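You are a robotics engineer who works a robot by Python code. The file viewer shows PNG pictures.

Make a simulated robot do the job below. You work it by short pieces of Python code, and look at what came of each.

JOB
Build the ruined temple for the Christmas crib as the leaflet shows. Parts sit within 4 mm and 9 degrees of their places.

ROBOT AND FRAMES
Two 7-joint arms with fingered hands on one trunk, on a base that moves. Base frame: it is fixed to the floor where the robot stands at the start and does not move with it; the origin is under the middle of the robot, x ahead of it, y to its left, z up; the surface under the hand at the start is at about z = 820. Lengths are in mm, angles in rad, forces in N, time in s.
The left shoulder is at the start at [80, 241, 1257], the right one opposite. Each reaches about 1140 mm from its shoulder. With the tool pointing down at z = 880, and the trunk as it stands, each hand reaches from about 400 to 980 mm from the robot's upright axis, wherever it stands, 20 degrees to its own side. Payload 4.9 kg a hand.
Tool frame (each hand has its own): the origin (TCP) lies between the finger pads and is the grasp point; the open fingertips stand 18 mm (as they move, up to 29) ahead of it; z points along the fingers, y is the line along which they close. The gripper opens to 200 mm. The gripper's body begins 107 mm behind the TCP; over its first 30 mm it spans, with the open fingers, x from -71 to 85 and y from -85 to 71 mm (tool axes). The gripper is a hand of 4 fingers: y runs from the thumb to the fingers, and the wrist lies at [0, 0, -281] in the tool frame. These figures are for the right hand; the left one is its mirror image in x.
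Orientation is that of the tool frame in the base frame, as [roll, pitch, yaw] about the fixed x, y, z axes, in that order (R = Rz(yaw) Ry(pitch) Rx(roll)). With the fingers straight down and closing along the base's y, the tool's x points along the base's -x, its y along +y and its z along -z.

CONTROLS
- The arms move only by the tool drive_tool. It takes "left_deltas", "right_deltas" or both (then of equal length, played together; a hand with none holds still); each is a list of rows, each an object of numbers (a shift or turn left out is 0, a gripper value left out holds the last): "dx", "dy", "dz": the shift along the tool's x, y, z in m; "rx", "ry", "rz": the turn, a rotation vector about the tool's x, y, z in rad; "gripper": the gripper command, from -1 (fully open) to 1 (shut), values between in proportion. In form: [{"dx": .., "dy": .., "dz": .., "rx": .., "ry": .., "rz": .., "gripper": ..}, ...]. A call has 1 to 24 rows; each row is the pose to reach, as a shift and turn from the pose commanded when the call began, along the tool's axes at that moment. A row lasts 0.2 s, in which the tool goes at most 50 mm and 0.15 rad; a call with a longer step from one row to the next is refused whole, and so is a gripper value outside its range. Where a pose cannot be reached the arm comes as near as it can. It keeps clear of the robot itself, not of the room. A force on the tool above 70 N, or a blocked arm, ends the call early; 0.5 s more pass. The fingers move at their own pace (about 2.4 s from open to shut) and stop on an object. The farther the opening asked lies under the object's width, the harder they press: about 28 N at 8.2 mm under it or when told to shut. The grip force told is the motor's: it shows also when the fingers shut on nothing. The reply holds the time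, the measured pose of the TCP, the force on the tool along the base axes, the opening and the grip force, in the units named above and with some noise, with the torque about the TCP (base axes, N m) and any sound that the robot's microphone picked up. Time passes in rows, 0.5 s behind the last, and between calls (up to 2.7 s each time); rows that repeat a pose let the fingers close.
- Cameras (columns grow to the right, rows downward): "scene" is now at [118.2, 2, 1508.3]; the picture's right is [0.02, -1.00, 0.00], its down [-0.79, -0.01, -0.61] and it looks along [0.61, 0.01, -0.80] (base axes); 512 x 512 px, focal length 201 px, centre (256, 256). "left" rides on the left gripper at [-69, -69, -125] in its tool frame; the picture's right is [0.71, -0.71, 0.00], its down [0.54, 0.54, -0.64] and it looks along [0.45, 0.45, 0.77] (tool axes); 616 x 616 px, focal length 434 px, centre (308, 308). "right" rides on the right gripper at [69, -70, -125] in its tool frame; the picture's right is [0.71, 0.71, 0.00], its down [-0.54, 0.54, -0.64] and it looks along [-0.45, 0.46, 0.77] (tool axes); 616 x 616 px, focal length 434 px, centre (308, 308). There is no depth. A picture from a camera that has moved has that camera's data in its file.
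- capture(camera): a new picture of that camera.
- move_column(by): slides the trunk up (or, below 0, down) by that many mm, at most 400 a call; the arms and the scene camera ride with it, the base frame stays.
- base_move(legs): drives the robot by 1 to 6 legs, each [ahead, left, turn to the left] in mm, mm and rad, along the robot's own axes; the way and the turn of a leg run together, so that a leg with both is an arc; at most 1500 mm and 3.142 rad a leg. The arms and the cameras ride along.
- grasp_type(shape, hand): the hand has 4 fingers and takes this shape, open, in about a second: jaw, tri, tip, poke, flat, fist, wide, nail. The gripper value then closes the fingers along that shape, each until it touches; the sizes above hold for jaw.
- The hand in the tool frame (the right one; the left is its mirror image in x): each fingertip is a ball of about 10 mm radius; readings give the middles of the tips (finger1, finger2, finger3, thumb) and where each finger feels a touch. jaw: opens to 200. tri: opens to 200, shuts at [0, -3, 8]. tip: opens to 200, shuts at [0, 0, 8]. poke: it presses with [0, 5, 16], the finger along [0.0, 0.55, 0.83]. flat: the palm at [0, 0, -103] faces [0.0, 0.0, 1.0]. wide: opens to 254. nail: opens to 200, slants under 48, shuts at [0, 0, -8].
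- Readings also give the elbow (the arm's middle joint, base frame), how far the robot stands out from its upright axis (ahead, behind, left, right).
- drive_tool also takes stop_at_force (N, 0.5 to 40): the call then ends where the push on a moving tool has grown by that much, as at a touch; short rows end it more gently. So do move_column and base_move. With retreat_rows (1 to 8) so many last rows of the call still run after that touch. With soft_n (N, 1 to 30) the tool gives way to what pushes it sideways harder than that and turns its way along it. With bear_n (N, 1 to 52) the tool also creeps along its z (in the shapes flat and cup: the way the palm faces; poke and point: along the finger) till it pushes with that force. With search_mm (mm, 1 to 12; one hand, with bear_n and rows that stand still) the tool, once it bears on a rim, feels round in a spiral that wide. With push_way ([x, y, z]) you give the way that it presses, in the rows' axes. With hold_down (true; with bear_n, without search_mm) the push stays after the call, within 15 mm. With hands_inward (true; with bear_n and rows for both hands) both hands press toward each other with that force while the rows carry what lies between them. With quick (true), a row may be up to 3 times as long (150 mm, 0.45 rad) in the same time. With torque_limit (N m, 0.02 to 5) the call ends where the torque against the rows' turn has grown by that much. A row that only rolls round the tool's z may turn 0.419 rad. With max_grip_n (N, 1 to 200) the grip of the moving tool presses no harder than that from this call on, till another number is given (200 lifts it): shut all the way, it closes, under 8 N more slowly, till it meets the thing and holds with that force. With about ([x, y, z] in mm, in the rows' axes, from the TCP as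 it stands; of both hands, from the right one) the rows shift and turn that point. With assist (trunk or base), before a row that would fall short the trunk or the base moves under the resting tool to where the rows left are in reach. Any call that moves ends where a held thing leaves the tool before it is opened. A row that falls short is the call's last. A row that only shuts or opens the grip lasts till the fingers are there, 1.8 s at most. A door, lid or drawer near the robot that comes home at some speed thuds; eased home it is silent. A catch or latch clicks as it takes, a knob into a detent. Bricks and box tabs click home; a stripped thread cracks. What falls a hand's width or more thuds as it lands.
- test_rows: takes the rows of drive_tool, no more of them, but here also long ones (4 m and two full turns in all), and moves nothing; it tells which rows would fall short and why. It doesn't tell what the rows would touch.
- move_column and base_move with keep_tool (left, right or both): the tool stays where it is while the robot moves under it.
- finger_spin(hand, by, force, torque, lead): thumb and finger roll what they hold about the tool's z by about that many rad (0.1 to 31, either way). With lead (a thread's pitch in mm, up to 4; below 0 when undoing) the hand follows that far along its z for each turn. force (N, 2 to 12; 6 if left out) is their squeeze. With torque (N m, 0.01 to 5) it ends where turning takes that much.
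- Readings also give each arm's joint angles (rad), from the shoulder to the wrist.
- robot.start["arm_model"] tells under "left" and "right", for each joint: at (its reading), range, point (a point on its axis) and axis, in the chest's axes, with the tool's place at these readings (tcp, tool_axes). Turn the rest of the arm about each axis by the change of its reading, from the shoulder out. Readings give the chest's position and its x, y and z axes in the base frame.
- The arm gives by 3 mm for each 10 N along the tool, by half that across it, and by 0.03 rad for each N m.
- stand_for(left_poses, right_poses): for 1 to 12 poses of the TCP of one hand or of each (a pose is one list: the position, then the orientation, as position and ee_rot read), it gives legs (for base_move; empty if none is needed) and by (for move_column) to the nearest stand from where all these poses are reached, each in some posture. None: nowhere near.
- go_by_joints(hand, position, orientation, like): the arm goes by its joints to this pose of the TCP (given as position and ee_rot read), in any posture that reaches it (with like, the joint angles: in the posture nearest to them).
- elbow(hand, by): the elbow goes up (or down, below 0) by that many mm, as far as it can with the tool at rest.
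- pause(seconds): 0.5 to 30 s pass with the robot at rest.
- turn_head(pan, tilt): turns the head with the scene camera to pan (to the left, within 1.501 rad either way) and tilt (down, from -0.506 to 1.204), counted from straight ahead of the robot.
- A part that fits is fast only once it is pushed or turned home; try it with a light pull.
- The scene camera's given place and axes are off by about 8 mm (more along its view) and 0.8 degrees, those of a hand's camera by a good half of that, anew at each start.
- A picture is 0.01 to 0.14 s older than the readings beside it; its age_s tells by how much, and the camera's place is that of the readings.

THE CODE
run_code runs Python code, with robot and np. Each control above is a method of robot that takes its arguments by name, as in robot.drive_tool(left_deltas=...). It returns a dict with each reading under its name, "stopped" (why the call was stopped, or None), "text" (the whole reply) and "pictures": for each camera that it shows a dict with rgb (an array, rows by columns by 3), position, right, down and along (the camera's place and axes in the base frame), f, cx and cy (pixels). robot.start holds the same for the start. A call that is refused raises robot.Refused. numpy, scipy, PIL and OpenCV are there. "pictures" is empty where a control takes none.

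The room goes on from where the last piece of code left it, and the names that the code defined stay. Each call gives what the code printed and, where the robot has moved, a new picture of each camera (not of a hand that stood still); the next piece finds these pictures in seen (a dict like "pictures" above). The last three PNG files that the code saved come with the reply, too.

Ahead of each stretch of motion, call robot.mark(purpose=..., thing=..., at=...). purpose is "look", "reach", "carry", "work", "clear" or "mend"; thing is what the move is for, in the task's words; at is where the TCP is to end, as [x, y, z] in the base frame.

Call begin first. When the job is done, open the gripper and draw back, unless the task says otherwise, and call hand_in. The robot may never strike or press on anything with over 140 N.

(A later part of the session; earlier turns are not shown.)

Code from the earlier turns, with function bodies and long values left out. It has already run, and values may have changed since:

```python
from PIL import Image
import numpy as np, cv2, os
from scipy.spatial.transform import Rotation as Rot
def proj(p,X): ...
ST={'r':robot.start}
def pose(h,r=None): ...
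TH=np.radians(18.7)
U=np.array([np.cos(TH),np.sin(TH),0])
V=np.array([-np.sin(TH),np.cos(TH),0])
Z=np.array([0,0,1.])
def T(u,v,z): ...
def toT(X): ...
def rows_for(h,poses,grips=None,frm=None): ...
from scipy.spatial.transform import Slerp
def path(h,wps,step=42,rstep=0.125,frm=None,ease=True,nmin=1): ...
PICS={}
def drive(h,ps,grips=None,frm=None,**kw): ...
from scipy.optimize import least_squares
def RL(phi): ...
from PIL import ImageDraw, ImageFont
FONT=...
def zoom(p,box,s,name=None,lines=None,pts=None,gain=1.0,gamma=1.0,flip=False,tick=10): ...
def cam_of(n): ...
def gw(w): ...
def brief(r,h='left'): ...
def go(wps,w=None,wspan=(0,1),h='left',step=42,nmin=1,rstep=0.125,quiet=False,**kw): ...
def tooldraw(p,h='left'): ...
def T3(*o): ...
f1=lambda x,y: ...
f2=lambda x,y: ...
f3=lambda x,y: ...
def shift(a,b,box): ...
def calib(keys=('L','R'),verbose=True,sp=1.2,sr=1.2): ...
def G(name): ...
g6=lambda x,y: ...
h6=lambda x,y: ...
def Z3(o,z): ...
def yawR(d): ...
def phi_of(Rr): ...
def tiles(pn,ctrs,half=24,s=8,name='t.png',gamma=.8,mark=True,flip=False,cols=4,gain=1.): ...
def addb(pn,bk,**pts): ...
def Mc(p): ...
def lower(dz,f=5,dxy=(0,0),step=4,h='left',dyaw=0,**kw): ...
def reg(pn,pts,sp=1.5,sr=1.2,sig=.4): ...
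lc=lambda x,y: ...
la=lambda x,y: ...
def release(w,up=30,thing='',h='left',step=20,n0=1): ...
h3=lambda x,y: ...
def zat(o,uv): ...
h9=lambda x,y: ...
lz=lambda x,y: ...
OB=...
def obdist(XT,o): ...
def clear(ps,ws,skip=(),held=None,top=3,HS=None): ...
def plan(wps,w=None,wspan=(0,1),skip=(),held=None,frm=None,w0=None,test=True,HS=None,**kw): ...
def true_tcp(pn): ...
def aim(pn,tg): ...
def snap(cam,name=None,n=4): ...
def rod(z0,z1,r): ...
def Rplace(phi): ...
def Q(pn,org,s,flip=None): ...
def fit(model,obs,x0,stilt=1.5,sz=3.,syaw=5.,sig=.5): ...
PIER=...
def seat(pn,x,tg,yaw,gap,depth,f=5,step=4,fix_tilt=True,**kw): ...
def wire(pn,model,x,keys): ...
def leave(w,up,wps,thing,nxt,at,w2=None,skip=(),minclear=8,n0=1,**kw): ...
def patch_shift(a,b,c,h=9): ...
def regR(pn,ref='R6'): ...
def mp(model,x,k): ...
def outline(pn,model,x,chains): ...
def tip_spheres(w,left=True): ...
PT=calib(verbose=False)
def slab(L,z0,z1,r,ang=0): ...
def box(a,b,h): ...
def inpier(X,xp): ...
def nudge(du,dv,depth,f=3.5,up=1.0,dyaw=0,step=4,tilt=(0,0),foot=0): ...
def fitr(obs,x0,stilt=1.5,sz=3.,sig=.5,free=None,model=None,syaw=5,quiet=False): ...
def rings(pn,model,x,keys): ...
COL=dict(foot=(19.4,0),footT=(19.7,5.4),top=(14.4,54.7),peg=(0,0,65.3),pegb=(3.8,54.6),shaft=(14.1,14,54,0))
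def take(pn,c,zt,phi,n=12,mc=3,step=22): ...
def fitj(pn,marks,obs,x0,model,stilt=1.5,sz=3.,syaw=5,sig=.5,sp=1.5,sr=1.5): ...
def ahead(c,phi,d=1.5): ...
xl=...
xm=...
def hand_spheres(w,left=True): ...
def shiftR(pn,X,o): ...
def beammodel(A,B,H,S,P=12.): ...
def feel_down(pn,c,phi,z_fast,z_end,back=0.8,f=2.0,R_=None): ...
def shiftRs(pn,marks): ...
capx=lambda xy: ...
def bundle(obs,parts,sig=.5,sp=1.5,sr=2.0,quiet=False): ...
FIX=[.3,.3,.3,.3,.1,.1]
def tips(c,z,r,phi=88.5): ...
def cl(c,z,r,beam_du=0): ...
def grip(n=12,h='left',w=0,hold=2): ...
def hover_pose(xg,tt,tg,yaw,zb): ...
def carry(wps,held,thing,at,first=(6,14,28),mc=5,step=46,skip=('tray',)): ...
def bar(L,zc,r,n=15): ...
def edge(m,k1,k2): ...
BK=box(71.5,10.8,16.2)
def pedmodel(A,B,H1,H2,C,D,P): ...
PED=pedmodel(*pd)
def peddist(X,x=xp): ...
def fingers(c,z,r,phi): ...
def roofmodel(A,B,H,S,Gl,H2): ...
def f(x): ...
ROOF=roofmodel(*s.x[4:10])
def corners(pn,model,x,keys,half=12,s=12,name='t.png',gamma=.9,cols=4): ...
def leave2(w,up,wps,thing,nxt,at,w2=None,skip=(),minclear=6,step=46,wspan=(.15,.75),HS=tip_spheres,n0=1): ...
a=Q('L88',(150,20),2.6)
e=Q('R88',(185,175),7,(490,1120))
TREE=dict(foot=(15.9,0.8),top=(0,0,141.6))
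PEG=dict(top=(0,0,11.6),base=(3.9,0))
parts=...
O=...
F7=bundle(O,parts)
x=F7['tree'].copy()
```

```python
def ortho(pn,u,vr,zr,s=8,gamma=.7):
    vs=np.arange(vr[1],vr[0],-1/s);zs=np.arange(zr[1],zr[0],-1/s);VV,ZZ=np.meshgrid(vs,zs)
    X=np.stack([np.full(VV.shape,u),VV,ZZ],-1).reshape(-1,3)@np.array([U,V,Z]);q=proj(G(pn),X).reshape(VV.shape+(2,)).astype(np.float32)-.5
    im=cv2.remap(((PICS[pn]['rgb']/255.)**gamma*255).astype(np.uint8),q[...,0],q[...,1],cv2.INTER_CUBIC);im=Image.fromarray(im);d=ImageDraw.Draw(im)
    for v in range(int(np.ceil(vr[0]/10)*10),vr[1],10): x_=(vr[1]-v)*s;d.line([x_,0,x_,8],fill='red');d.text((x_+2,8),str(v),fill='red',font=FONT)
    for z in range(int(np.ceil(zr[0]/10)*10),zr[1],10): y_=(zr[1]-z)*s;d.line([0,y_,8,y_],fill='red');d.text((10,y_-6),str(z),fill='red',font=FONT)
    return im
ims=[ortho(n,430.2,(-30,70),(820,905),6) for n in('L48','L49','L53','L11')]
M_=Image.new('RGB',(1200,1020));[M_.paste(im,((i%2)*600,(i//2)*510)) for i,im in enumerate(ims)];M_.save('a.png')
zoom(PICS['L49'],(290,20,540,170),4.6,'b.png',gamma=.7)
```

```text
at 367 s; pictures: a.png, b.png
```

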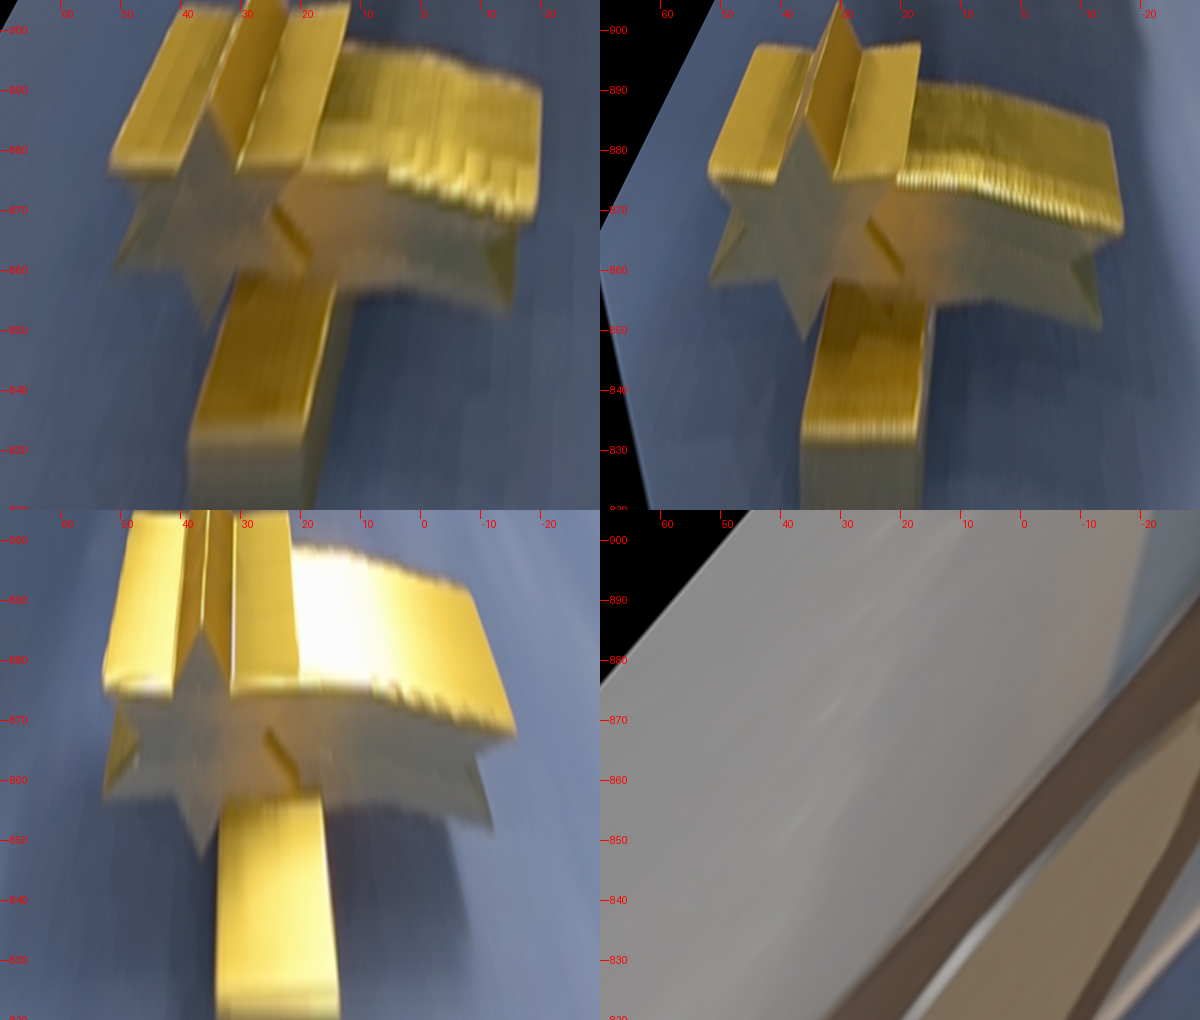

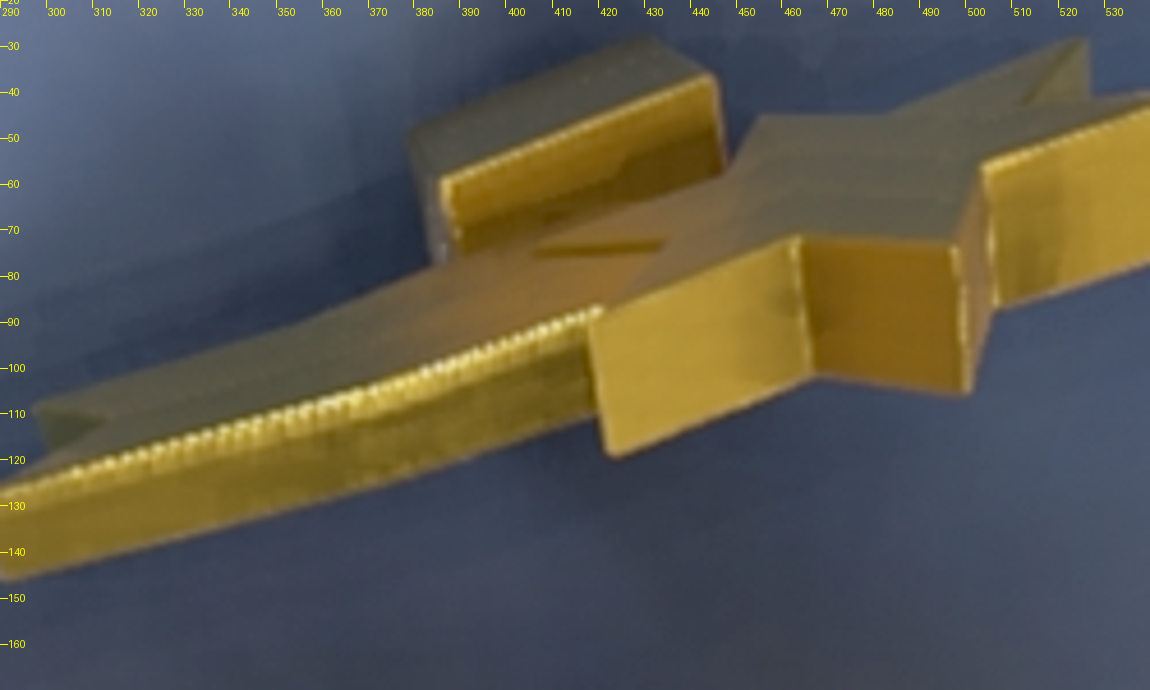

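```python
p,Rr=pose('left')
ST['idle']=(117,7);print(clear([(p+Z*z,Rr) for z in range(0,130,10)],48,skip=('treeP',),HS=tip_spheres))
wps=[(T(834,-668,1082),RL(13)),(T(815,-560,1104),RL(16)),(T(730,-330,1085),RL(26)),(T(520,-45,990),RL(41)),(T(437,28,932),RL(45)),(T(434.3,30.5,915),RL(45))]
r=leave2(48,110,wps,'cypress tree','star',(434.3,30.5,875),w2=28,wspan=(.3,.8))
snap('left','L90');snap('right','R90');print(regR('R90'))
zoom(PICS['L90'],(220,130,420,330),5,'a.png',gamma=.7)
zoom(PICS['R90'],(170,150,420,410),4,'b.png',flip=True,gamma=.8,tick=20)
```

```text
clearance [('roofP', (10.6, 2)), ('backP', (15.5, 0)), ('PR', (17.1, 0))] rows 13
10.6
clearance [('star', (16.7, 21)), ('startail', (28.4, 21)), ('pedPpeg', (45.4, 7))] rows 22
clearance [('star', (16.7, 21)), ('pedPpeg', (27.0, 6)), ('startail', (28.4, 21))] rows 22
t=374.6 left T=[435.41  31.89 916.9 ] phi=44.99 tilt=[0.09 0.23] w=27.9 gf=0.0 F=[-1.11  0.16 -0.5 ] Tq=[-0.03 -0.01 -0.02]
    left_fingertips: [[-146.0, 0.4, -12.6], [-0.9, 24.2, 8.1], [145.6, -0.1, -13.4], [0.2, -24.0, 8.5]]
    left_joint angles: [1.862, 1.513, -1.689, 2.286, 1.443, -1.517, 0.469]
('side shift', array([-0.22, -0.25], dtype=float32), array([0.32, 0.13], dtype=float32), 5)
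at 375 s; pictures: scene, left, a.png, b.png
```

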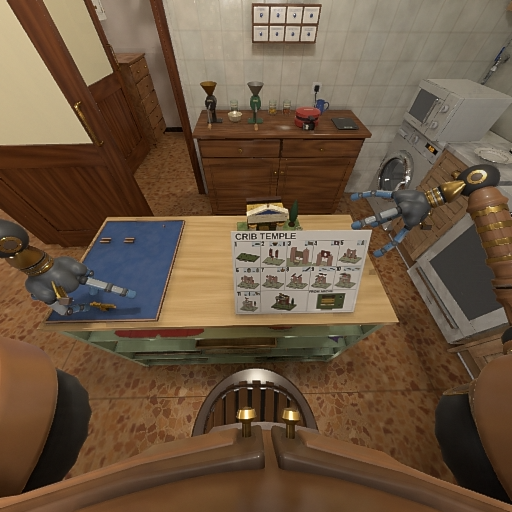

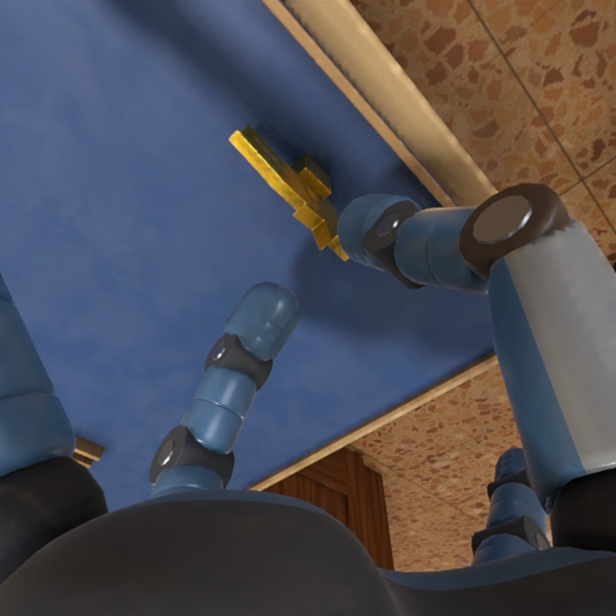

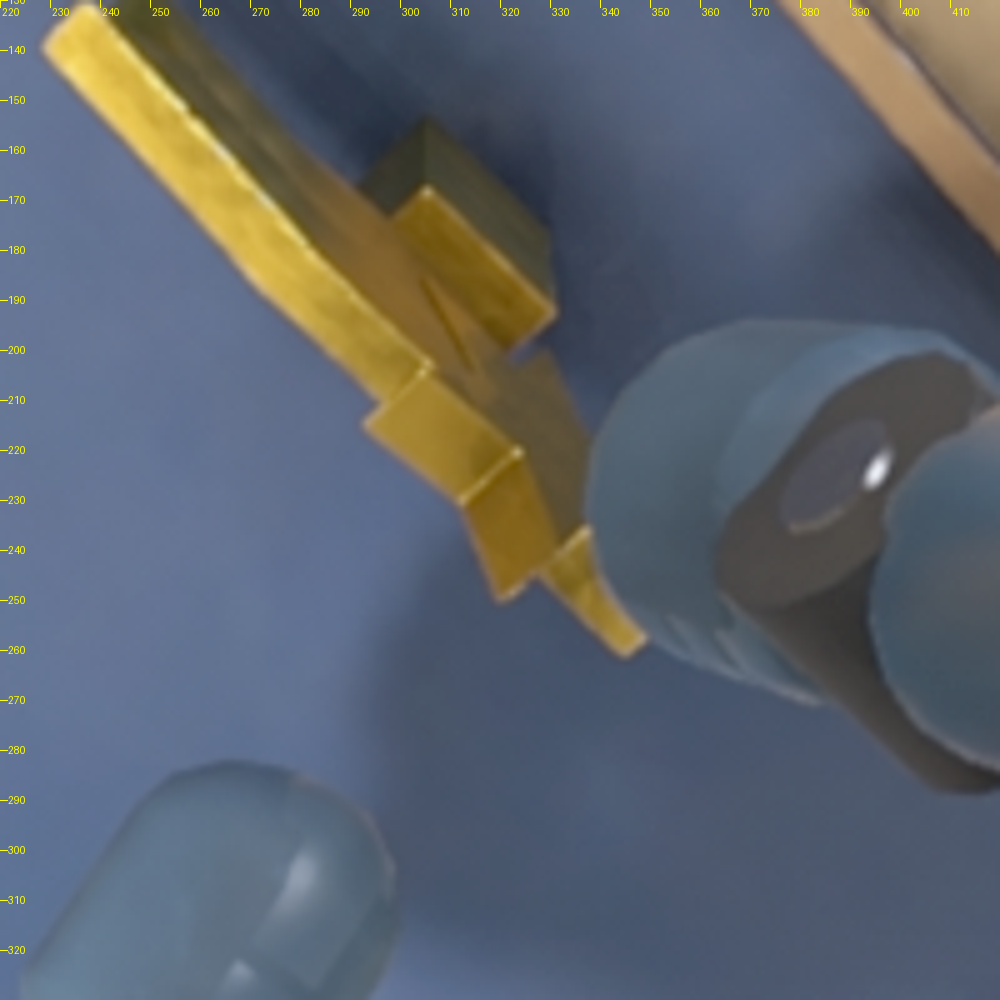

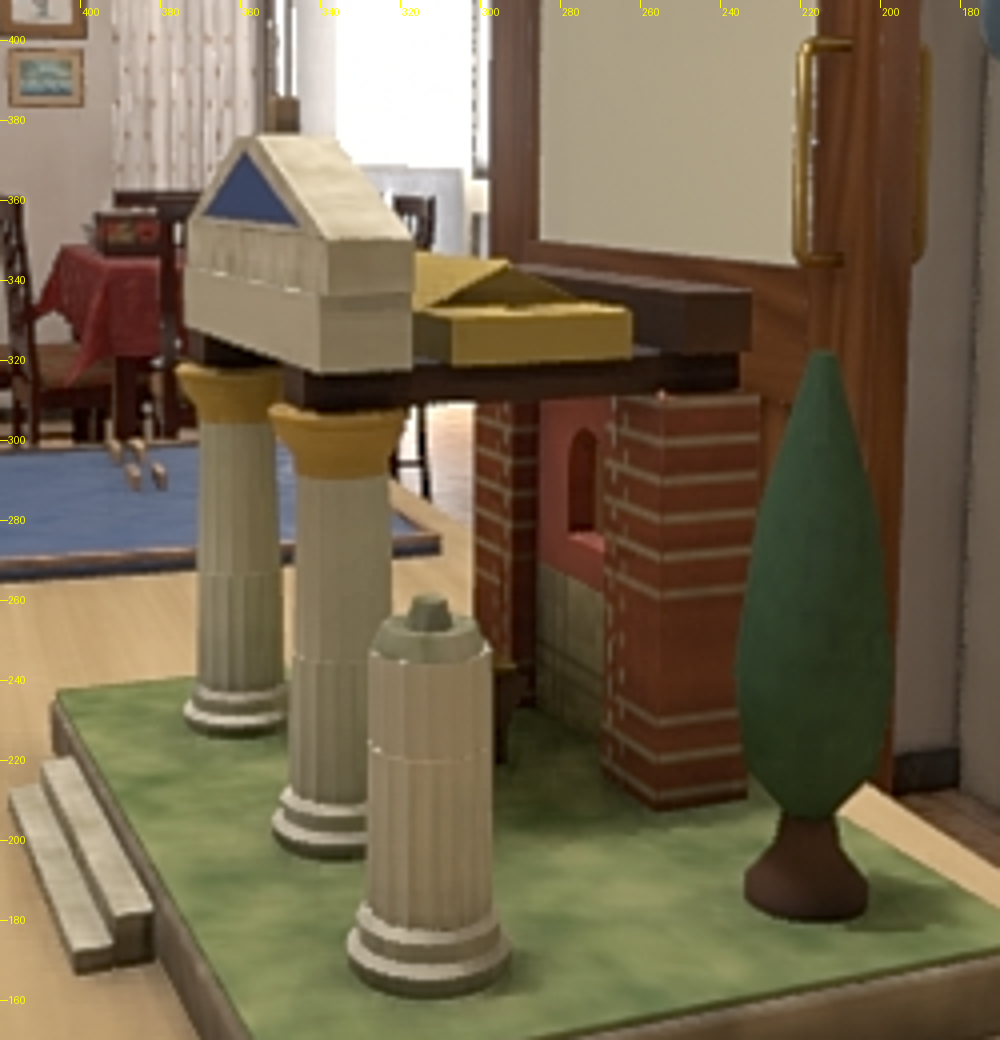

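```python
a=Q('L90',(220,130),5);b=Q('L53',(130,15),4);c=Q('L49',(290,20),4.6)
def starmodel(A,Hb,cx,cz,Ro,t,tx,tz,t2,ux,uz):
    m=box(A,A,Hb)
    for an in range(0,360,30):
        r_=Ro if an%60 else Ro*.577
        for l,sy in(('L',1),('R',-1)): m[f's{an}{l}']=(cx+r_*np.cos(np.radians(an)),sy*t,cz+r_*np.sin(np.radians(an)))
    m.update(eL=(tx,t2,tz),eR=(tx,-t2,tz),uL=(ux,t2,uz),uR=(ux,-t2,uz));return m
obs=[('bNL',a(429,114)),('tNL',a(427,188)),('tFL',a(556,313)),('bFL',a(549,232)),('s150L',a(432,362)),('s150R',a(362,425)),('s120L',a(520,450)),('s120R',a(462,502)),('s90R',a(500,602)),('s30R',a(625,657)),('s270L',a(548,349)),('eL',a(88,1)),('eR',a(41,47)),
('bNL',b(561,56)),('bFL',b(770,57)),('tNL',b(538,92)),('tFL',b(773,94)),('s150L',b(572,231)),('s150R',b(574,351)),('s120L',b(748,228)),('s120R',b(746,347)),('s90L',b(835,265)),('s90R',b(829,395)),('s30L',b(1089,233)),('s30R',b(1072,353)),('s270L',b(811,147)),('s330L',b(1043,173)),('eL',b(50,201)),('eR',b(65,283)),('uL',b(166,154)),
('bNL',c(408,129)),('bFL',c(650,33)),('tNL',c(441,181)),('tFL',c(714,74)),('s150L',c(589,315)),('s150R',c(609,458)),('s120L',c(797,238)),('s120R',c(812,372)),('s90L',c(956,247)),('s90R',c(969,394)),('s270L',c(760,115)),('s330L',c(1086,37)),('uL',c(32,404))]
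def f(x):
    m=starmodel(*x[4:15]);res=[]
    for k,o in obs:
        X=np.array(mp(m,np.r_[x[:4],0,0],k))+{'L53':x[15:18],'L49':x[18:21],'L90':0}[o[0]]
        res+=list((proj(G(o[0]),T(*X))-o[1:])/.5)
    return np.r_[res,(x[2]-828.7)/.6,x[15:21]/1.5]
s=least_squares(f,[434,25,828.7,90,9,18,11,38,18.5,4,-41,39,3,-38,22,0,0,0,0,0,0]);print(s.x,np.sqrt(np.diag(np.linalg.inv(s.jac.T@s.jac))),np.abs(s.fun*.5).max(),np.sqrt(np.mean(s.fun**2)))
xs_=np.r_[s.x[:4],0,0];STAR=starmodel(*s.x[4:15]);sd_=s.x[4:15].copy();print(true_tcp('L90'))
```

```text
[434.93  25.74 828.7   89.72   8.71  19.2   12.72  32.29  20.04   3.85 -44.05  30.04   2.78 -40.13  11.2    0.31  -1.41  -0.83   0.95  -0.59  -1.05] [0.21 0.2  0.59 0.1  0.06 0.39 0.1  0.33 0.11 0.03 0.19 0.5  0.08 0.25 0.77 0.17 0.22 0.54 0.19 0.18 0.55] 2.0890454342888347 1.3760538032775247
[435.27  32.43 916.64]
at 375 s; pictures: none, as the robot has not moved
```

```python
cg=np.array(mp(dict(g=(7.5,0,33.8)),xs_,'g'));phi=xs_[3]-45
wp=[(aim('L90',(cg[0],cg[1],898)),RL(phi)),(aim('L90',(cg[0],cg[1],cg[2]+8)),RL(phi))]
ST['idle']=(144,-12);print(plan(wp,skip=('star','startail','starblock'),HS=tip_spheres,step=15))
r=go(wp,step=15);r=grip(9,hold=3);ST['Rg']=pose('left')[1]
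snap('left','L91');print(true_tcp('L91'))
keys=['bNL','tNL','s150L','s150R','s120L','s120R','s90L','s90R','s30R','eL','eR','uL']
zoom(PICS['L91'],(190,150,390,350),5,'a.png',gamma=.7,pts=[proj(G('L91'),T(*mp(STAR,xs_,k))) for k in keys])
```

```text
clearance [('tray', (19.3, 4)), ('rest1', (245.2, 4)), ('rest2', (265.9, 4))] rows 5
19.3
t=376.0 left T=[435.98  32.64 870.  ] phi=44.99 tilt=[0.09 0.11] w=27.9 gf=0.1 F=[ 0.1   0.28 -0.4 ] Tq=[0.03 0.01 0.02]
    left_fingertips: [[-146.0, 0.4, -12.6], [-0.9, 24.2, 8.1], [145.6, -0.1, -13.4], [0.2, -24.0, 8.5]]
    left_joint angles: [1.859, 1.456, -1.778, 2.262, 1.346, -1.485, 0.461]
t=378.3 left T=[435.98  32.64 870.3 ] phi=44.99 tilt=[0.09 0.23] w=4.5 gf=8.4 F=[-1.04  0.35  0.6 ] Tq=[-0.03 -0.01  0.01]
    left_mean force: [-0.42, 0.01, -0.06]
    left_fingertips: [[-121.6, 0.5, 3.1], [-0.1, 12.1, 8.3], [119.4, 0.5, 4.0], [0.1, -10.5, 8.1]]
    left_touch: [-, [-0.2, 5.3, 6.1], -, [0.2, -3.2, 8.1]]
    left_joint angles: [1.859, 1.456, -1.777, 2.262, 1.346, -1.485, 0.463]
[436.2   32.7  870.59]
at 378 s; pictures: scene, left, a.png
```

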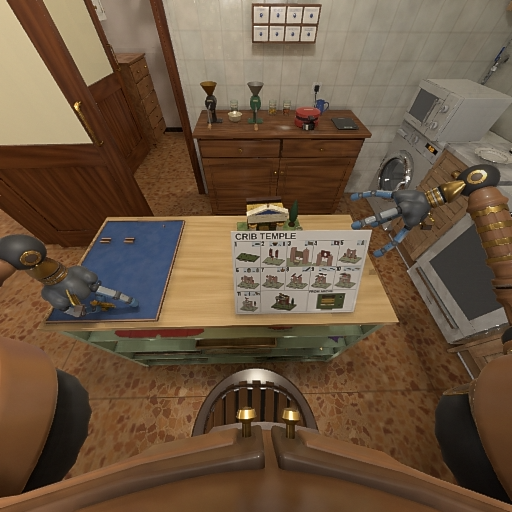

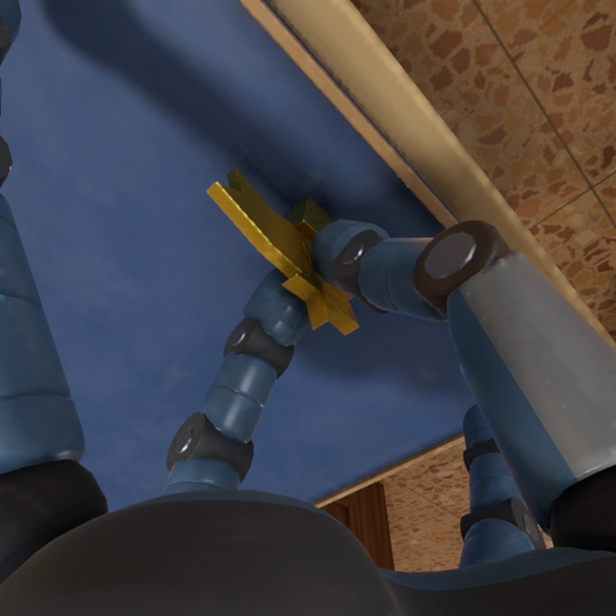

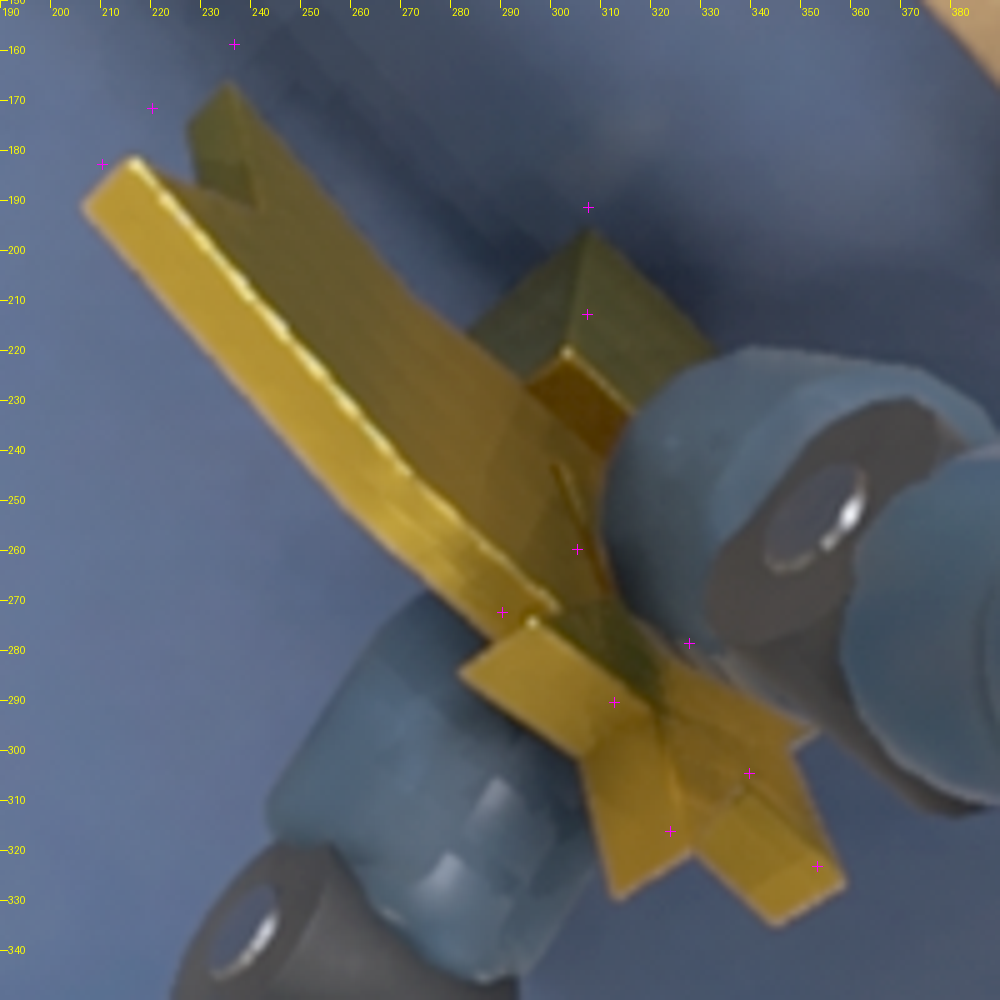

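```python
a=Q('L91',(190,150),5)
obs=[('bNL',a(591,226)),('tNL',a(567,351)),('s150L',a(533,622)),('s150R',a(458,674)),('s120R',a(579,759)),('s90R',a(618,900)),('s30R',a(776,927)),('s30L',a(847,883)),('eL',a(134,157)),('eR',a(79,206)),('uL',a(229,79))]
xg=fitr(obs,[435,26,829,90],model=STAR,sz=2,stilt=6);tt=true_tcp('L91');print(tt)
```

```text
fit [435.03  25.91 831.98  88.34   6.01   0.29] +- [0.22 0.21 0.26 0.24 0.33 0.3 ] res [ 0.2  1.2  1.3  2.1  0.9 -0.7  0.9 -0.5 -1.2  0.3 -0.2 -0.1 -0.5 -0.9  0.3 -0.5 -1.2  0.3 -0.2  0.5 -0.1 -1.8]
[436.2   32.7  870.59]
at 378 s; pictures: none, as the robot has not moved
```

```python
def hover_pose(xg,tt,tg,yaw,zb,k=1.):
    dR=yawR(yaw-xg[3])*Rot.from_rotvec(np.radians([-xg[5]*k,xg[4]*k,0])).inv();q=np.r_[tg[0],tg[1],zb]+dR.apply(tt-xg[:3])
    return T(*q),Rot.from_euler('z',TH)*dR*Rot.from_euler('z',-TH)*pose('left')[1]
for k in('star','startail','starblock'): OB.pop(k,None)
ST['idle']=(117,7);ST['wleft']=5
q,R2=hover_pose(xg,tt,(727.2,-551.7),94.4,1061,k=.9);print(toT(q),phi_of(R2),np.degrees(toT(R2.apply([0,0,1]))))
starheld=np.array([[x_,0,z,9] for x_ in np.linspace(-45,45,9) for z in(5,22)]+[[7,0,32,11],[-7,0,32,11]])
p,Rr=pose('left');fr=[(p+Z*h,Rr) for h in(8,24)];sl=Slerp([0,1],Rot.concatenate([Rr,R2]))
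wps=[(p+Z*70+T(25,-14,0),sl(.05)),(T(630,-130,1040),sl(.45)),(T(712,-360,1118),sl(.9)),(q+T(-3,40,22),R2),(q,R2)]
d=plan(wps,held=starheld,step=47,frm=fr[-1],skip=('tray',),HS=tip_spheres);assert d>5
ps=fr+path('left',wps,frm=fr[-1],step=47)[0];t=robot.test_rows(left_deltas=rows_for('left',ps))['text'];print(len(ps),t[:21]);assert len(ps)<=24 and 'every row' in t,t
robot.mark(purpose='carry',thing='star',at=(q-Z*22).tolist())
r=drive('left',ps);brief(r)
snap('right','R92');print(regR('R92'));snap('left','L92')
zoom(PICS['L92'],(90,40,470,400),3.2,'a.png',gamma=.8,tick=20)
zoom(PICS['R92'],(305,330,395,460),9,'b.png',flip=True,gamma=.8)
```

```text
[ 724.04 -545.39 1099.58] 51.19081513897419 [  5.41   1.07 -57.03]
clearance [('pedPpeg', (7.7, 17)), ('pedP5', (17.8, 17)), ('pedP4', (22.4, 17))] rows 18
20 every row is in reach
t=383.5 left T=[ 720.53 -547.41 1101.3 ] phi=50.95 tilt=[5.15 0.64] w=4.8 gf=8.8 F=[-0.13  0.25  0.5 ] Tq=[0.   0.   0.01]
    left_fingertips: [[-117.1, -0.3, 6.5], [-0.1, 12.3, 7.0], [114.8, -1.0, 7.0], [0.1, -10.5, 8.1]]
    left_touch: [-, [-0.4, 4.6, 7.1], -, [-0.5, -2.7, 7.7]]
    left_joint angles: [0.367, 1.78, -1.506, 1.623, 1.689, -1.607, 1.405]
('side shift', array([-0.02,  0.26], dtype=float32), array([0.37, 0.17], dtype=float32), 5)
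at 383 s; pictures: scene, left, a.png, b.png
```

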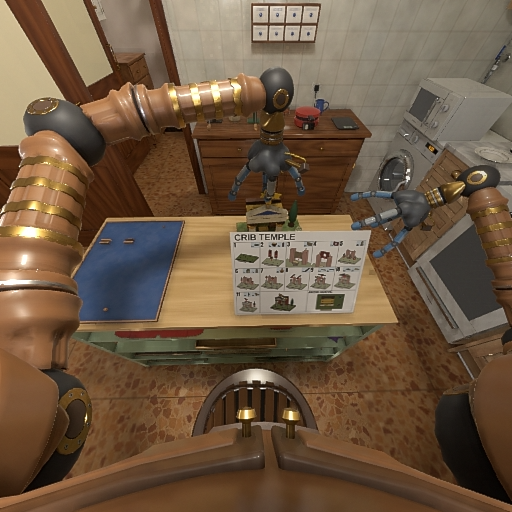

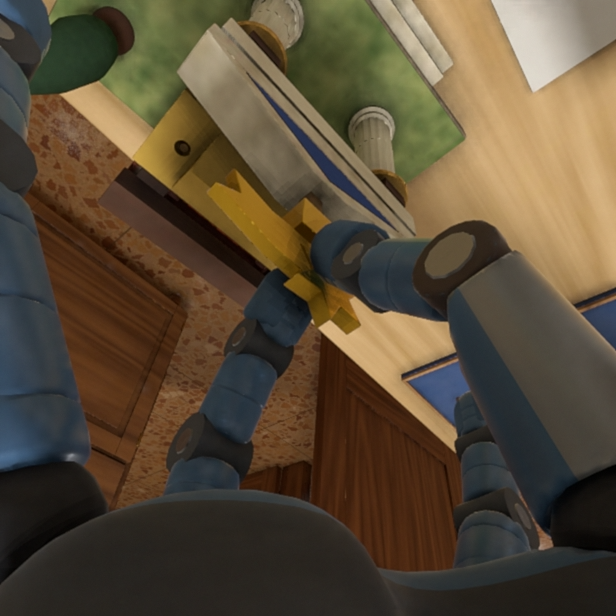

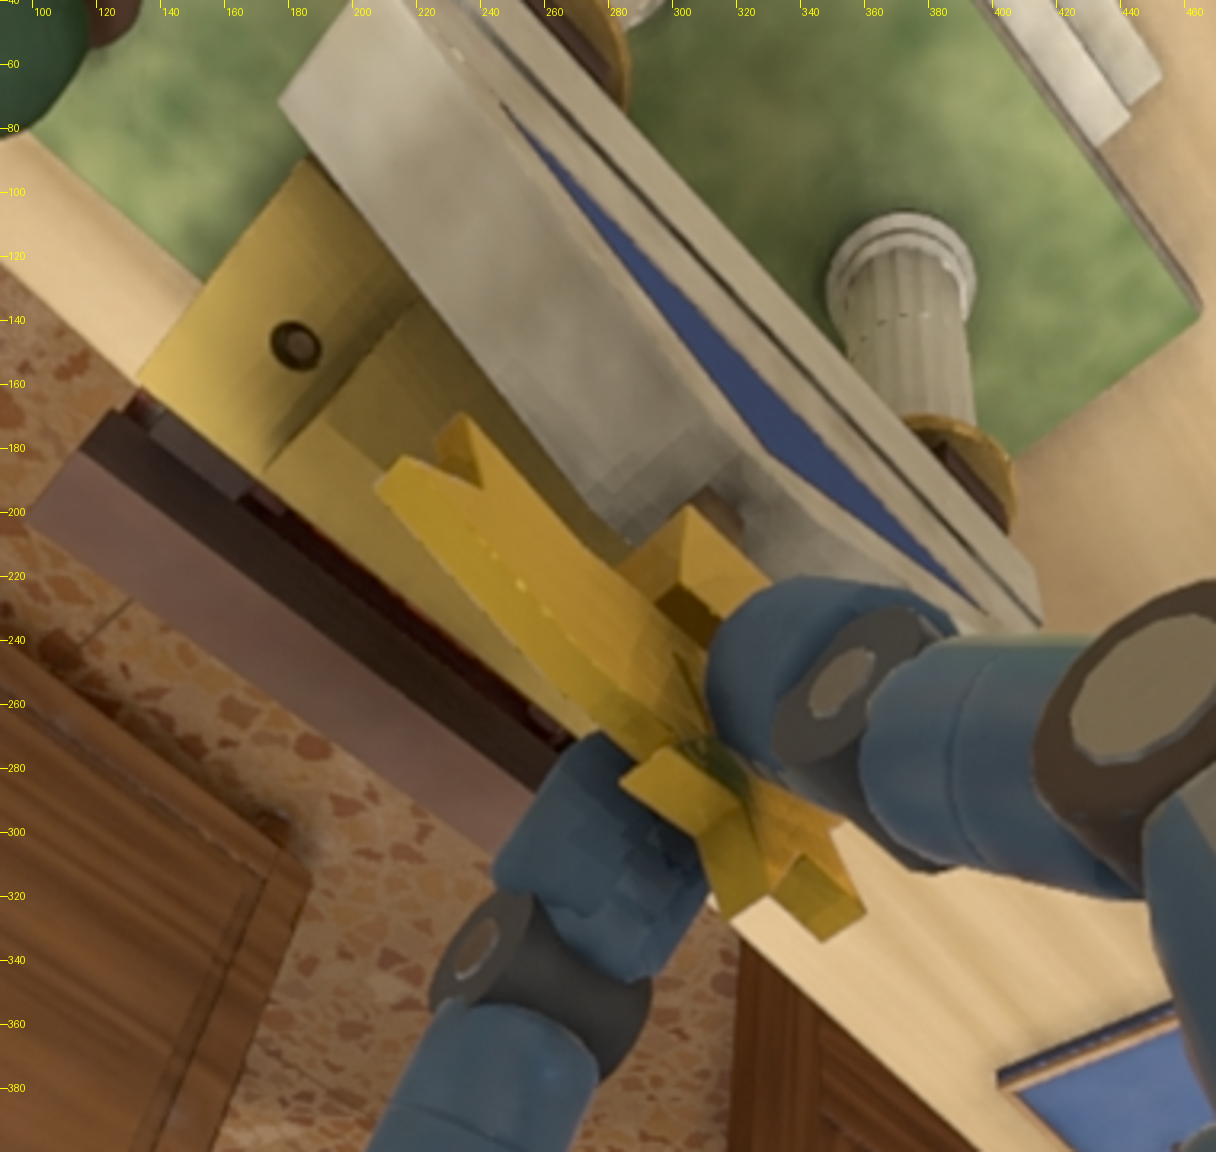

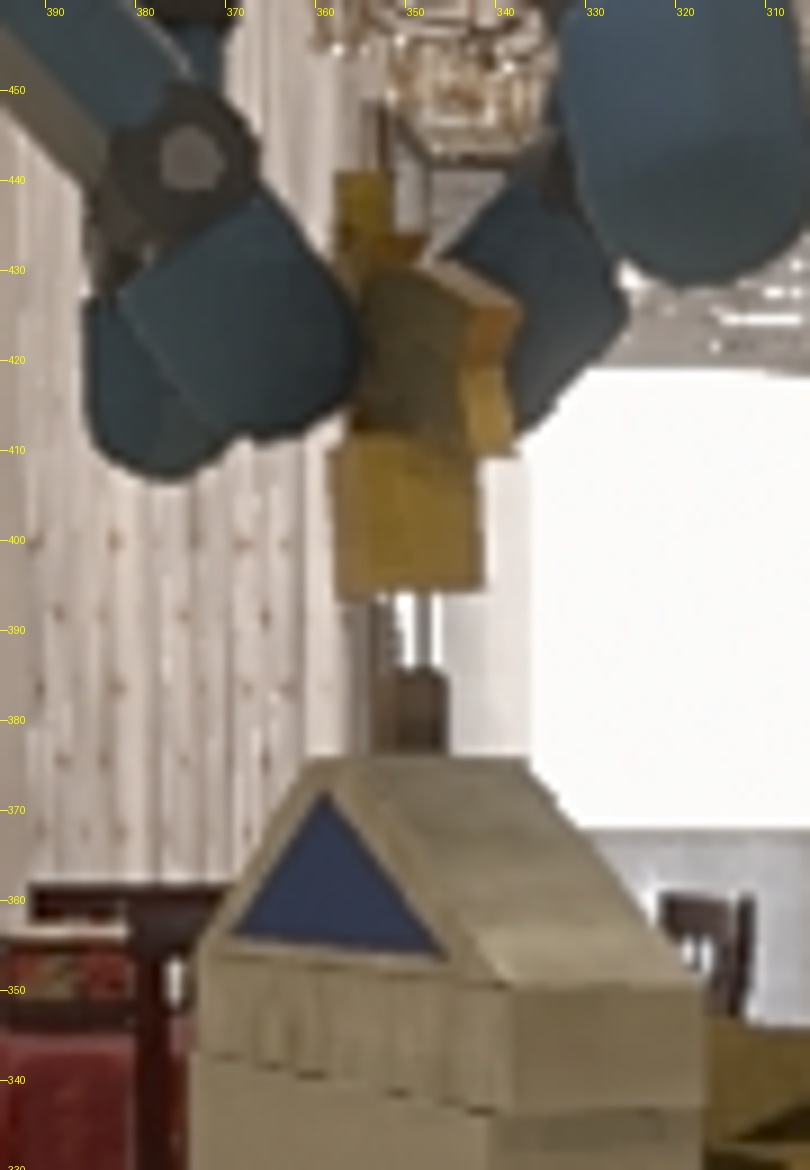

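```python
a=Q('L92',(90,40),3.2);e=Q('R92',(305,330),9,(810,1170))
parts=dict(star=(STAR,[726,-553,1060,94.4,0,0],[20,20,20,10,5,5]),ped=(PED,[727.2,-551.7,997.3,94.4,0,0],[.8,.8,.5,.4,.4,.2]),bk=(BK,[832.7,-542.6,978,95,0,0],[.7,.7,.6,.4,.4,.4]),roof=(ROOF,[779.3,-546.7,976.8,-85.2,0,0],[.8,.8,.5,.4,.4,.4]),colL=(COL,xl,FIX))
O=[('star',k,o,.7) for k,o in [('bNL',a(689,504)),('tNL',a(681,582)),('s150L',a(668,746)),('s150R',a(619,782)),('s120R',a(695,835)),('s90R',a(730,919)),('s30R',a(823,942)),('s30L',a(867,911)),('eL',a(405,456)),('eR',a(373,485)),('uL',a(465,412))]]
O+=[('star',k,o) for k,o in [('bNR',e(485,591)),('bNL',e(372,592)),('bFL',e(338,601)),('s90L',e(336,172)),('s90R',e(390,172)),('eR',e(522,307)),('uR',e(517,455))]]
O+=[('ped',k,o) for k,o in [('tNR',a(277,100)),('qNL',a(706,485)),('qFL',a(743,522)),('pNR',e(449,668)),('tNR',e(706,985)),('tNL',e(513,988)),('bNR',e(706,1108)),('aNR',e(527,758)),('aFL',e(312,759))]]
O+=[('roof',k,o,.7) for k,o in[('tFL',a(137,378)),('hF',a(296,346))]]+[('bk',k,o,.7) for k,o in[('tNR',a(25,520)),('tNL',a(79,448)),('bNL',a(113,408))]]
O+=[(None,k,o,1.2) for k,o in[('FL',a(1201,315)),('s3',a(1097,147)),('s4',a(1130,117))]]+[('colL','footT',o,.8) for o in(a(826,290),a(975,285))]
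F8=bundle(O,parts);x=F8['star'];pk=np.mean([mp(PED,F8['ped'],k) for k in('pNL','pNR','pFL','pFR')],0);print('peg top',pk,true_tcp('L92'))
snap('scene','S92');zoom(PICS['S92'],(70,215,190,330),8,'a.png')
```

```text
star [ 727.38 -553.34 1060.84   94.44   -2.81    0.06] +- [0.47 0.44 0.48 0.27 0.36 0.32]
ped [ 727.74 -551.89  997.63   94.4    -0.06    0.07] +- [0.44 0.38 0.42 0.21 0.33 0.17]
bk [ 832.97 -542.64  978.19   95.12    0.01    0.08] +- [0.56 0.41 0.55 0.35 0.39 0.37]
roof [ 779.38 -546.65  976.78  -85.12    0.05   -0.03] +- [0.56 0.42 0.48 0.34 0.39 0.38]
L92 dp [-0.9 -1.   1.2 -2.1 -0.8  0.4]
R92 dp [ 0.  -0.   0.1  3.9  0.3  1.2]
big res: [('star', 'bNL', 'L92', [0.4, 1.4]), ('star', 'tNL', 'L92', [1.1, 0.9]), ('star', 's150L', 'L92', [0.9, -1.0]), ('star', 's150R', 'L92', [1.1, -0.7]), ('star', 's90R', 'L92', [-1.3, 1.2]), ('star', 's30L', 'L92', [0.9, -0.2]), ('star', 'eR', 'L92', [-0.4, 1.0]), ('star', 'uL', 'L92', [-1.1, -2.2]), ('star', 'bNR', 'R92', [-1.4, 1.4]), ('star', 'bNL', 'R92', [0.5, 1.1]), ('star', 'bFL', 'R92', [0.6, 1.2]), ('star', 's90L', 'R92', [0.2, -1.4]), ('star', 's90R', 'R92', [-0.1, -1.5]), ('star', 'uR', 'R92', [-0.5, -1.5]), ('ped', 'pNR', 'R92', [-0.4, -1.0]), (None, 'FL', 'L92', [0.6, 1.0]), (None, 's3', 'L92', [0.1, 1.0])] rms 1.28
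peg top [ 727.68 -551.83 1048.83] [ 722.2  -547.57 1099.56]
at 383 s; pictures: a.png
```

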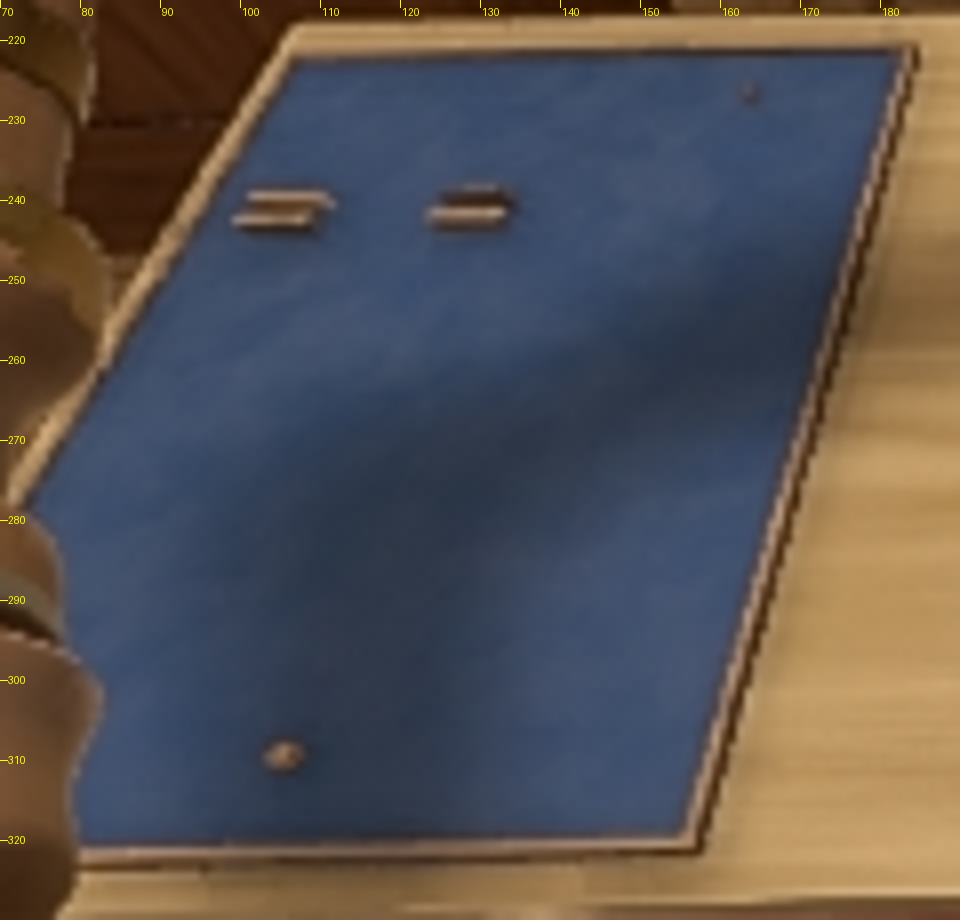

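```python
X,err=T3(a(689,504),e(372,592));print('block corner',X,err)
A_=8.8;ctr=X-yawR(94.4).apply([-A_,A_,0]);print('block centre',ctr)
X2,err=T3(a(681,582),e(367,437));print('block top corner',X2,err)
print('peg corner',Z3(a(706,485),F8['ped'][2]+41.37),Z3(a(743,522),F8['ped'][2]+41.37),'peg centre',Z3(a(706,485),F8['ped'][2]+41.37)-yawR(94.4).apply([-3.9,3.9,0]))
print('star top',T3(a(730,919),e(390,172)),'tail',T3(a(373,485),e(522,307)))
# refit the star's shape with the side view included
a92=a;a90=Q('L90',(220,130),5)
ob90=[(k,o) for k,o in [('bNL',a90(429,114)),('tNL',a90(427,188)),('tFL',a90(556,313)),('bFL',a90(549,232)),('s150L',a90(432,362)),('s150R',a90(362,425)),('s120L',a90(520,450)),('s120R',a90(462,502)),('s90R',a90(500,602)),('s30R',a90(625,657)),('s270L',a90(548,349)),('eL',a90(88,1)),('eR',a90(41,47))]]
ob53=[('bNL',b(561,56)),('bFL',b(770,57)),('tNL',b(538,92)),('tFL',b(773,94)),('s150L',b(572,231)),('s150R',b(574,351)),('s120L',b(748,228)),('s120R',b(746,347)),('s90L',b(835,265)),('s90R',b(829,395)),('s30L',b(1089,233)),('s30R',b(1072,353)),('s270L',b(811,147)),('s330L',b(1043,173)),('eL',b(50,201)),('eR',b(65,283)),('uL',b(166,154))]
ob92=[(o[1],o[2]) for o in O if o[0]=='star']
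def f(x):
    m=starmodel(*x[:11]);res=[]
    for ob,ps_ in((ob92,x[11:17]),(ob90,x[17:23]),(ob53,x[23:29])):
        for k,o in ob: res+=list((proj(G(o[0]),T(*mp(m,ps_,k)))-o[1:])/.5)
    return np.r_[res,x[21:23]/1.,x[27:29]/1.,(x[19]-828.7)/1.5,(x[25]-828.7)/1.5]
s=least_squares(f,np.r_[sd_,F8['star'],xs_,xs_],loss='soft_l1');print(s.x[:11],s.x[11:17],s.x[17:23],s.x[23:29],np.sqrt(np.mean(s.fun**2)),np.sqrt(np.diag(np.linalg.inv(s.jac.T@s.jac)))[11:17])
```

```text
block corner [ 719.8  -562.79 1059.17] 0.3
block centre [ 727.9  -553.34 1059.17]
block top corner [ 719.38 -562.73 1078.45] 0.6
peg corner [ 724.07 -555.9  1039.  ] [ 723.52 -547.89 1039.  ] peg centre [ 727.66 -551.71 1039.  ]
star top (array([ 726.77, -541.39, 1114.45]), np.float64(1.5)) tail (array([ 731.96, -597.13, 1090.83]), np.float64(0.1))
[  8.51  20.34  12.49  34.7   19.76   3.78 -43.49  31.42   2.75 -39.35  13.87] [ 727.33 -553.59 1059.68   94.82   -3.18   -0.43] [434.77  25.18 829.06  89.85  -1.05  -0.26] [435.04  24.45 828.41  89.83  -0.55  -0.18] 1.257496301511174 [0.27 0.24 0.31 0.33 0.43 0.47]
at 383 s; pictures: none, as the robot has not moved
```

```python
STAR=starmodel(*s.x[:11]);x=np.array([727.7,-553.45,1059.4,94.55,-2.6,0])
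r=seat('L92',x,(727.67,-551.75),94.4,x[2]-1051.5,17,f=3.5)
snap('right','R93');print(regR('R93'));snap('left','L93')
zoom(PICS['R93'],(305,330,395,445),9,'b.png',flip=True,gamma=.8)
```

```text
shift [1.81 1.71 0.21] z start 1101.3
STOPPED: stopped in row 7 (left hand): the force on the tool changed by as much as was asked; the commanded pose now lies on the row's line, as far along as the tool got
t=385.6 left T=[ 722.73 -544.35 1080.8 ] phi=50.91 tilt=[2.43 0.77] w=3.9 gf=9.0 F=[ 0.53 -0.92 -0.2 ] Tq=[0.03 0.01 0.  ]
    left_fingertips: [[-115.6, -0.3, 5.4], [-0.9, 12.1, 7.5], [114.8, -1.0, 7.0], [0.3, -10.7, 6.9]]
    left_touch: [-, [-0.1, 5.4, 7.6], -, [0.3, -3.3, 7.9]]
    left_joint angles: [0.36, 1.744, -1.517, 1.592, 1.696, -1.618, 1.381]
    stopped in row 7 (left hand): the force on the tool changed by as much as was asked; the commanded pose now lies on the row's line, as far along as the tool got
sank 20.5 foot z ~ 1038.9
('side shift', array([0.06, 0.35], dtype=float32), array([0.34, 0.19], dtype=float32), 5)
at 386 s; pictures: scene, left, b.png
```

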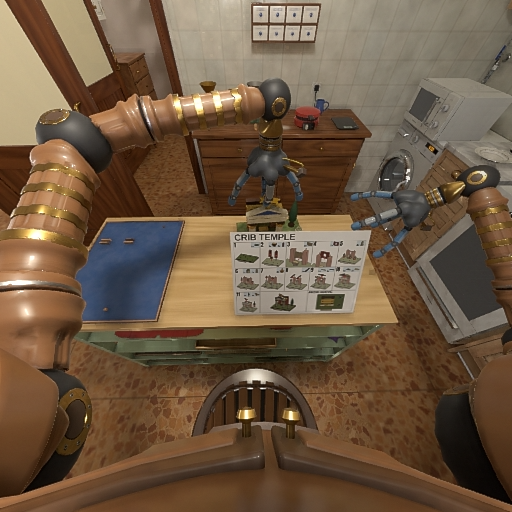

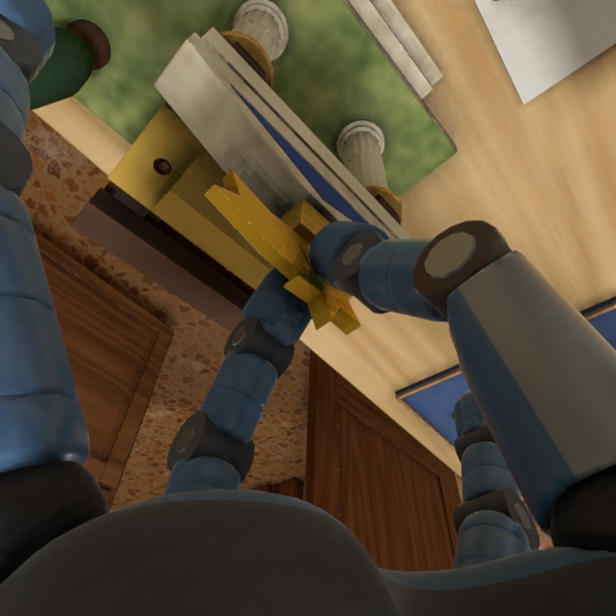

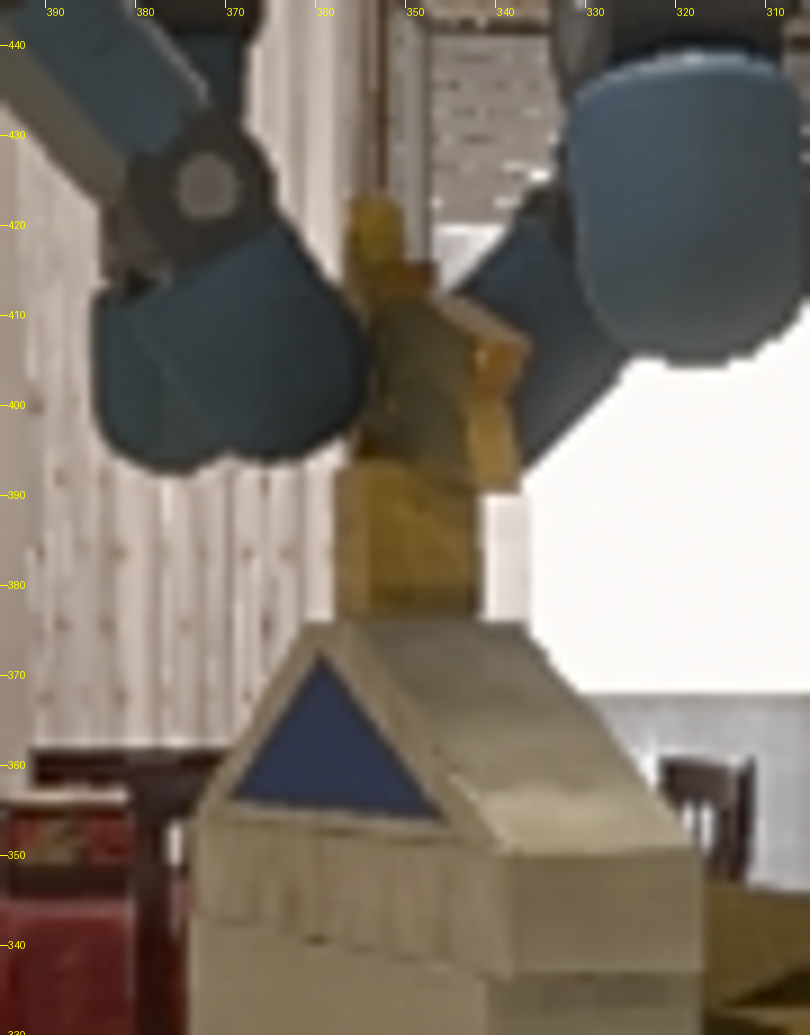

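```python
p,Rr=pose('left')
robot.mark(purpose='clear',thing='star',at=(p+Z*90).tolist())
ps=[(p,Rr),(p+Z*10,Rr),(p+Z*30,Rr),(p+Z*55,Rr),(p+Z*78,Rr),(p+Z*90,Rr)]
r=drive('left',ps,[gw(34),None,None,gw(60),gw(90),gw(120)]);ST['wleft']=120;brief(r)
snap('right','R94');print(regR('R94'));snap('left','L94')
zoom(PICS['R94'],(170,130,420,440),3.6,'b.png',flip=True,gamma=.8,tick=0)
zoom(PICS['L94'],(60,0,500,340),2.6,'a.png',gamma=.8,tick=0)
```

```text
t=388.3 left T=[ 723.32 -545.08 1169.9 ] phi=50.79 tilt=[2.43 0.76] w=87.3 gf=0.2 F=[-0.53  0.6  -0.5 ] Tq=[0.02 0.02 0.  ]
    left_fingertips: [[-139.0, -0.4, -7.4], [0.0, 53.5, 8.3], [145.8, 1.4, -13.4], [-0.5, -54.1, 7.8]]
    left_joint angles: [0.344, 1.836, -1.424, 1.517, 1.782, -1.721, 1.346]
('side shift', array([0.03, 0.28], dtype=float32), array([0.35, 0.17], dtype=float32), 5)
at 389 s; pictures: scene, left, b.png, a.png
```

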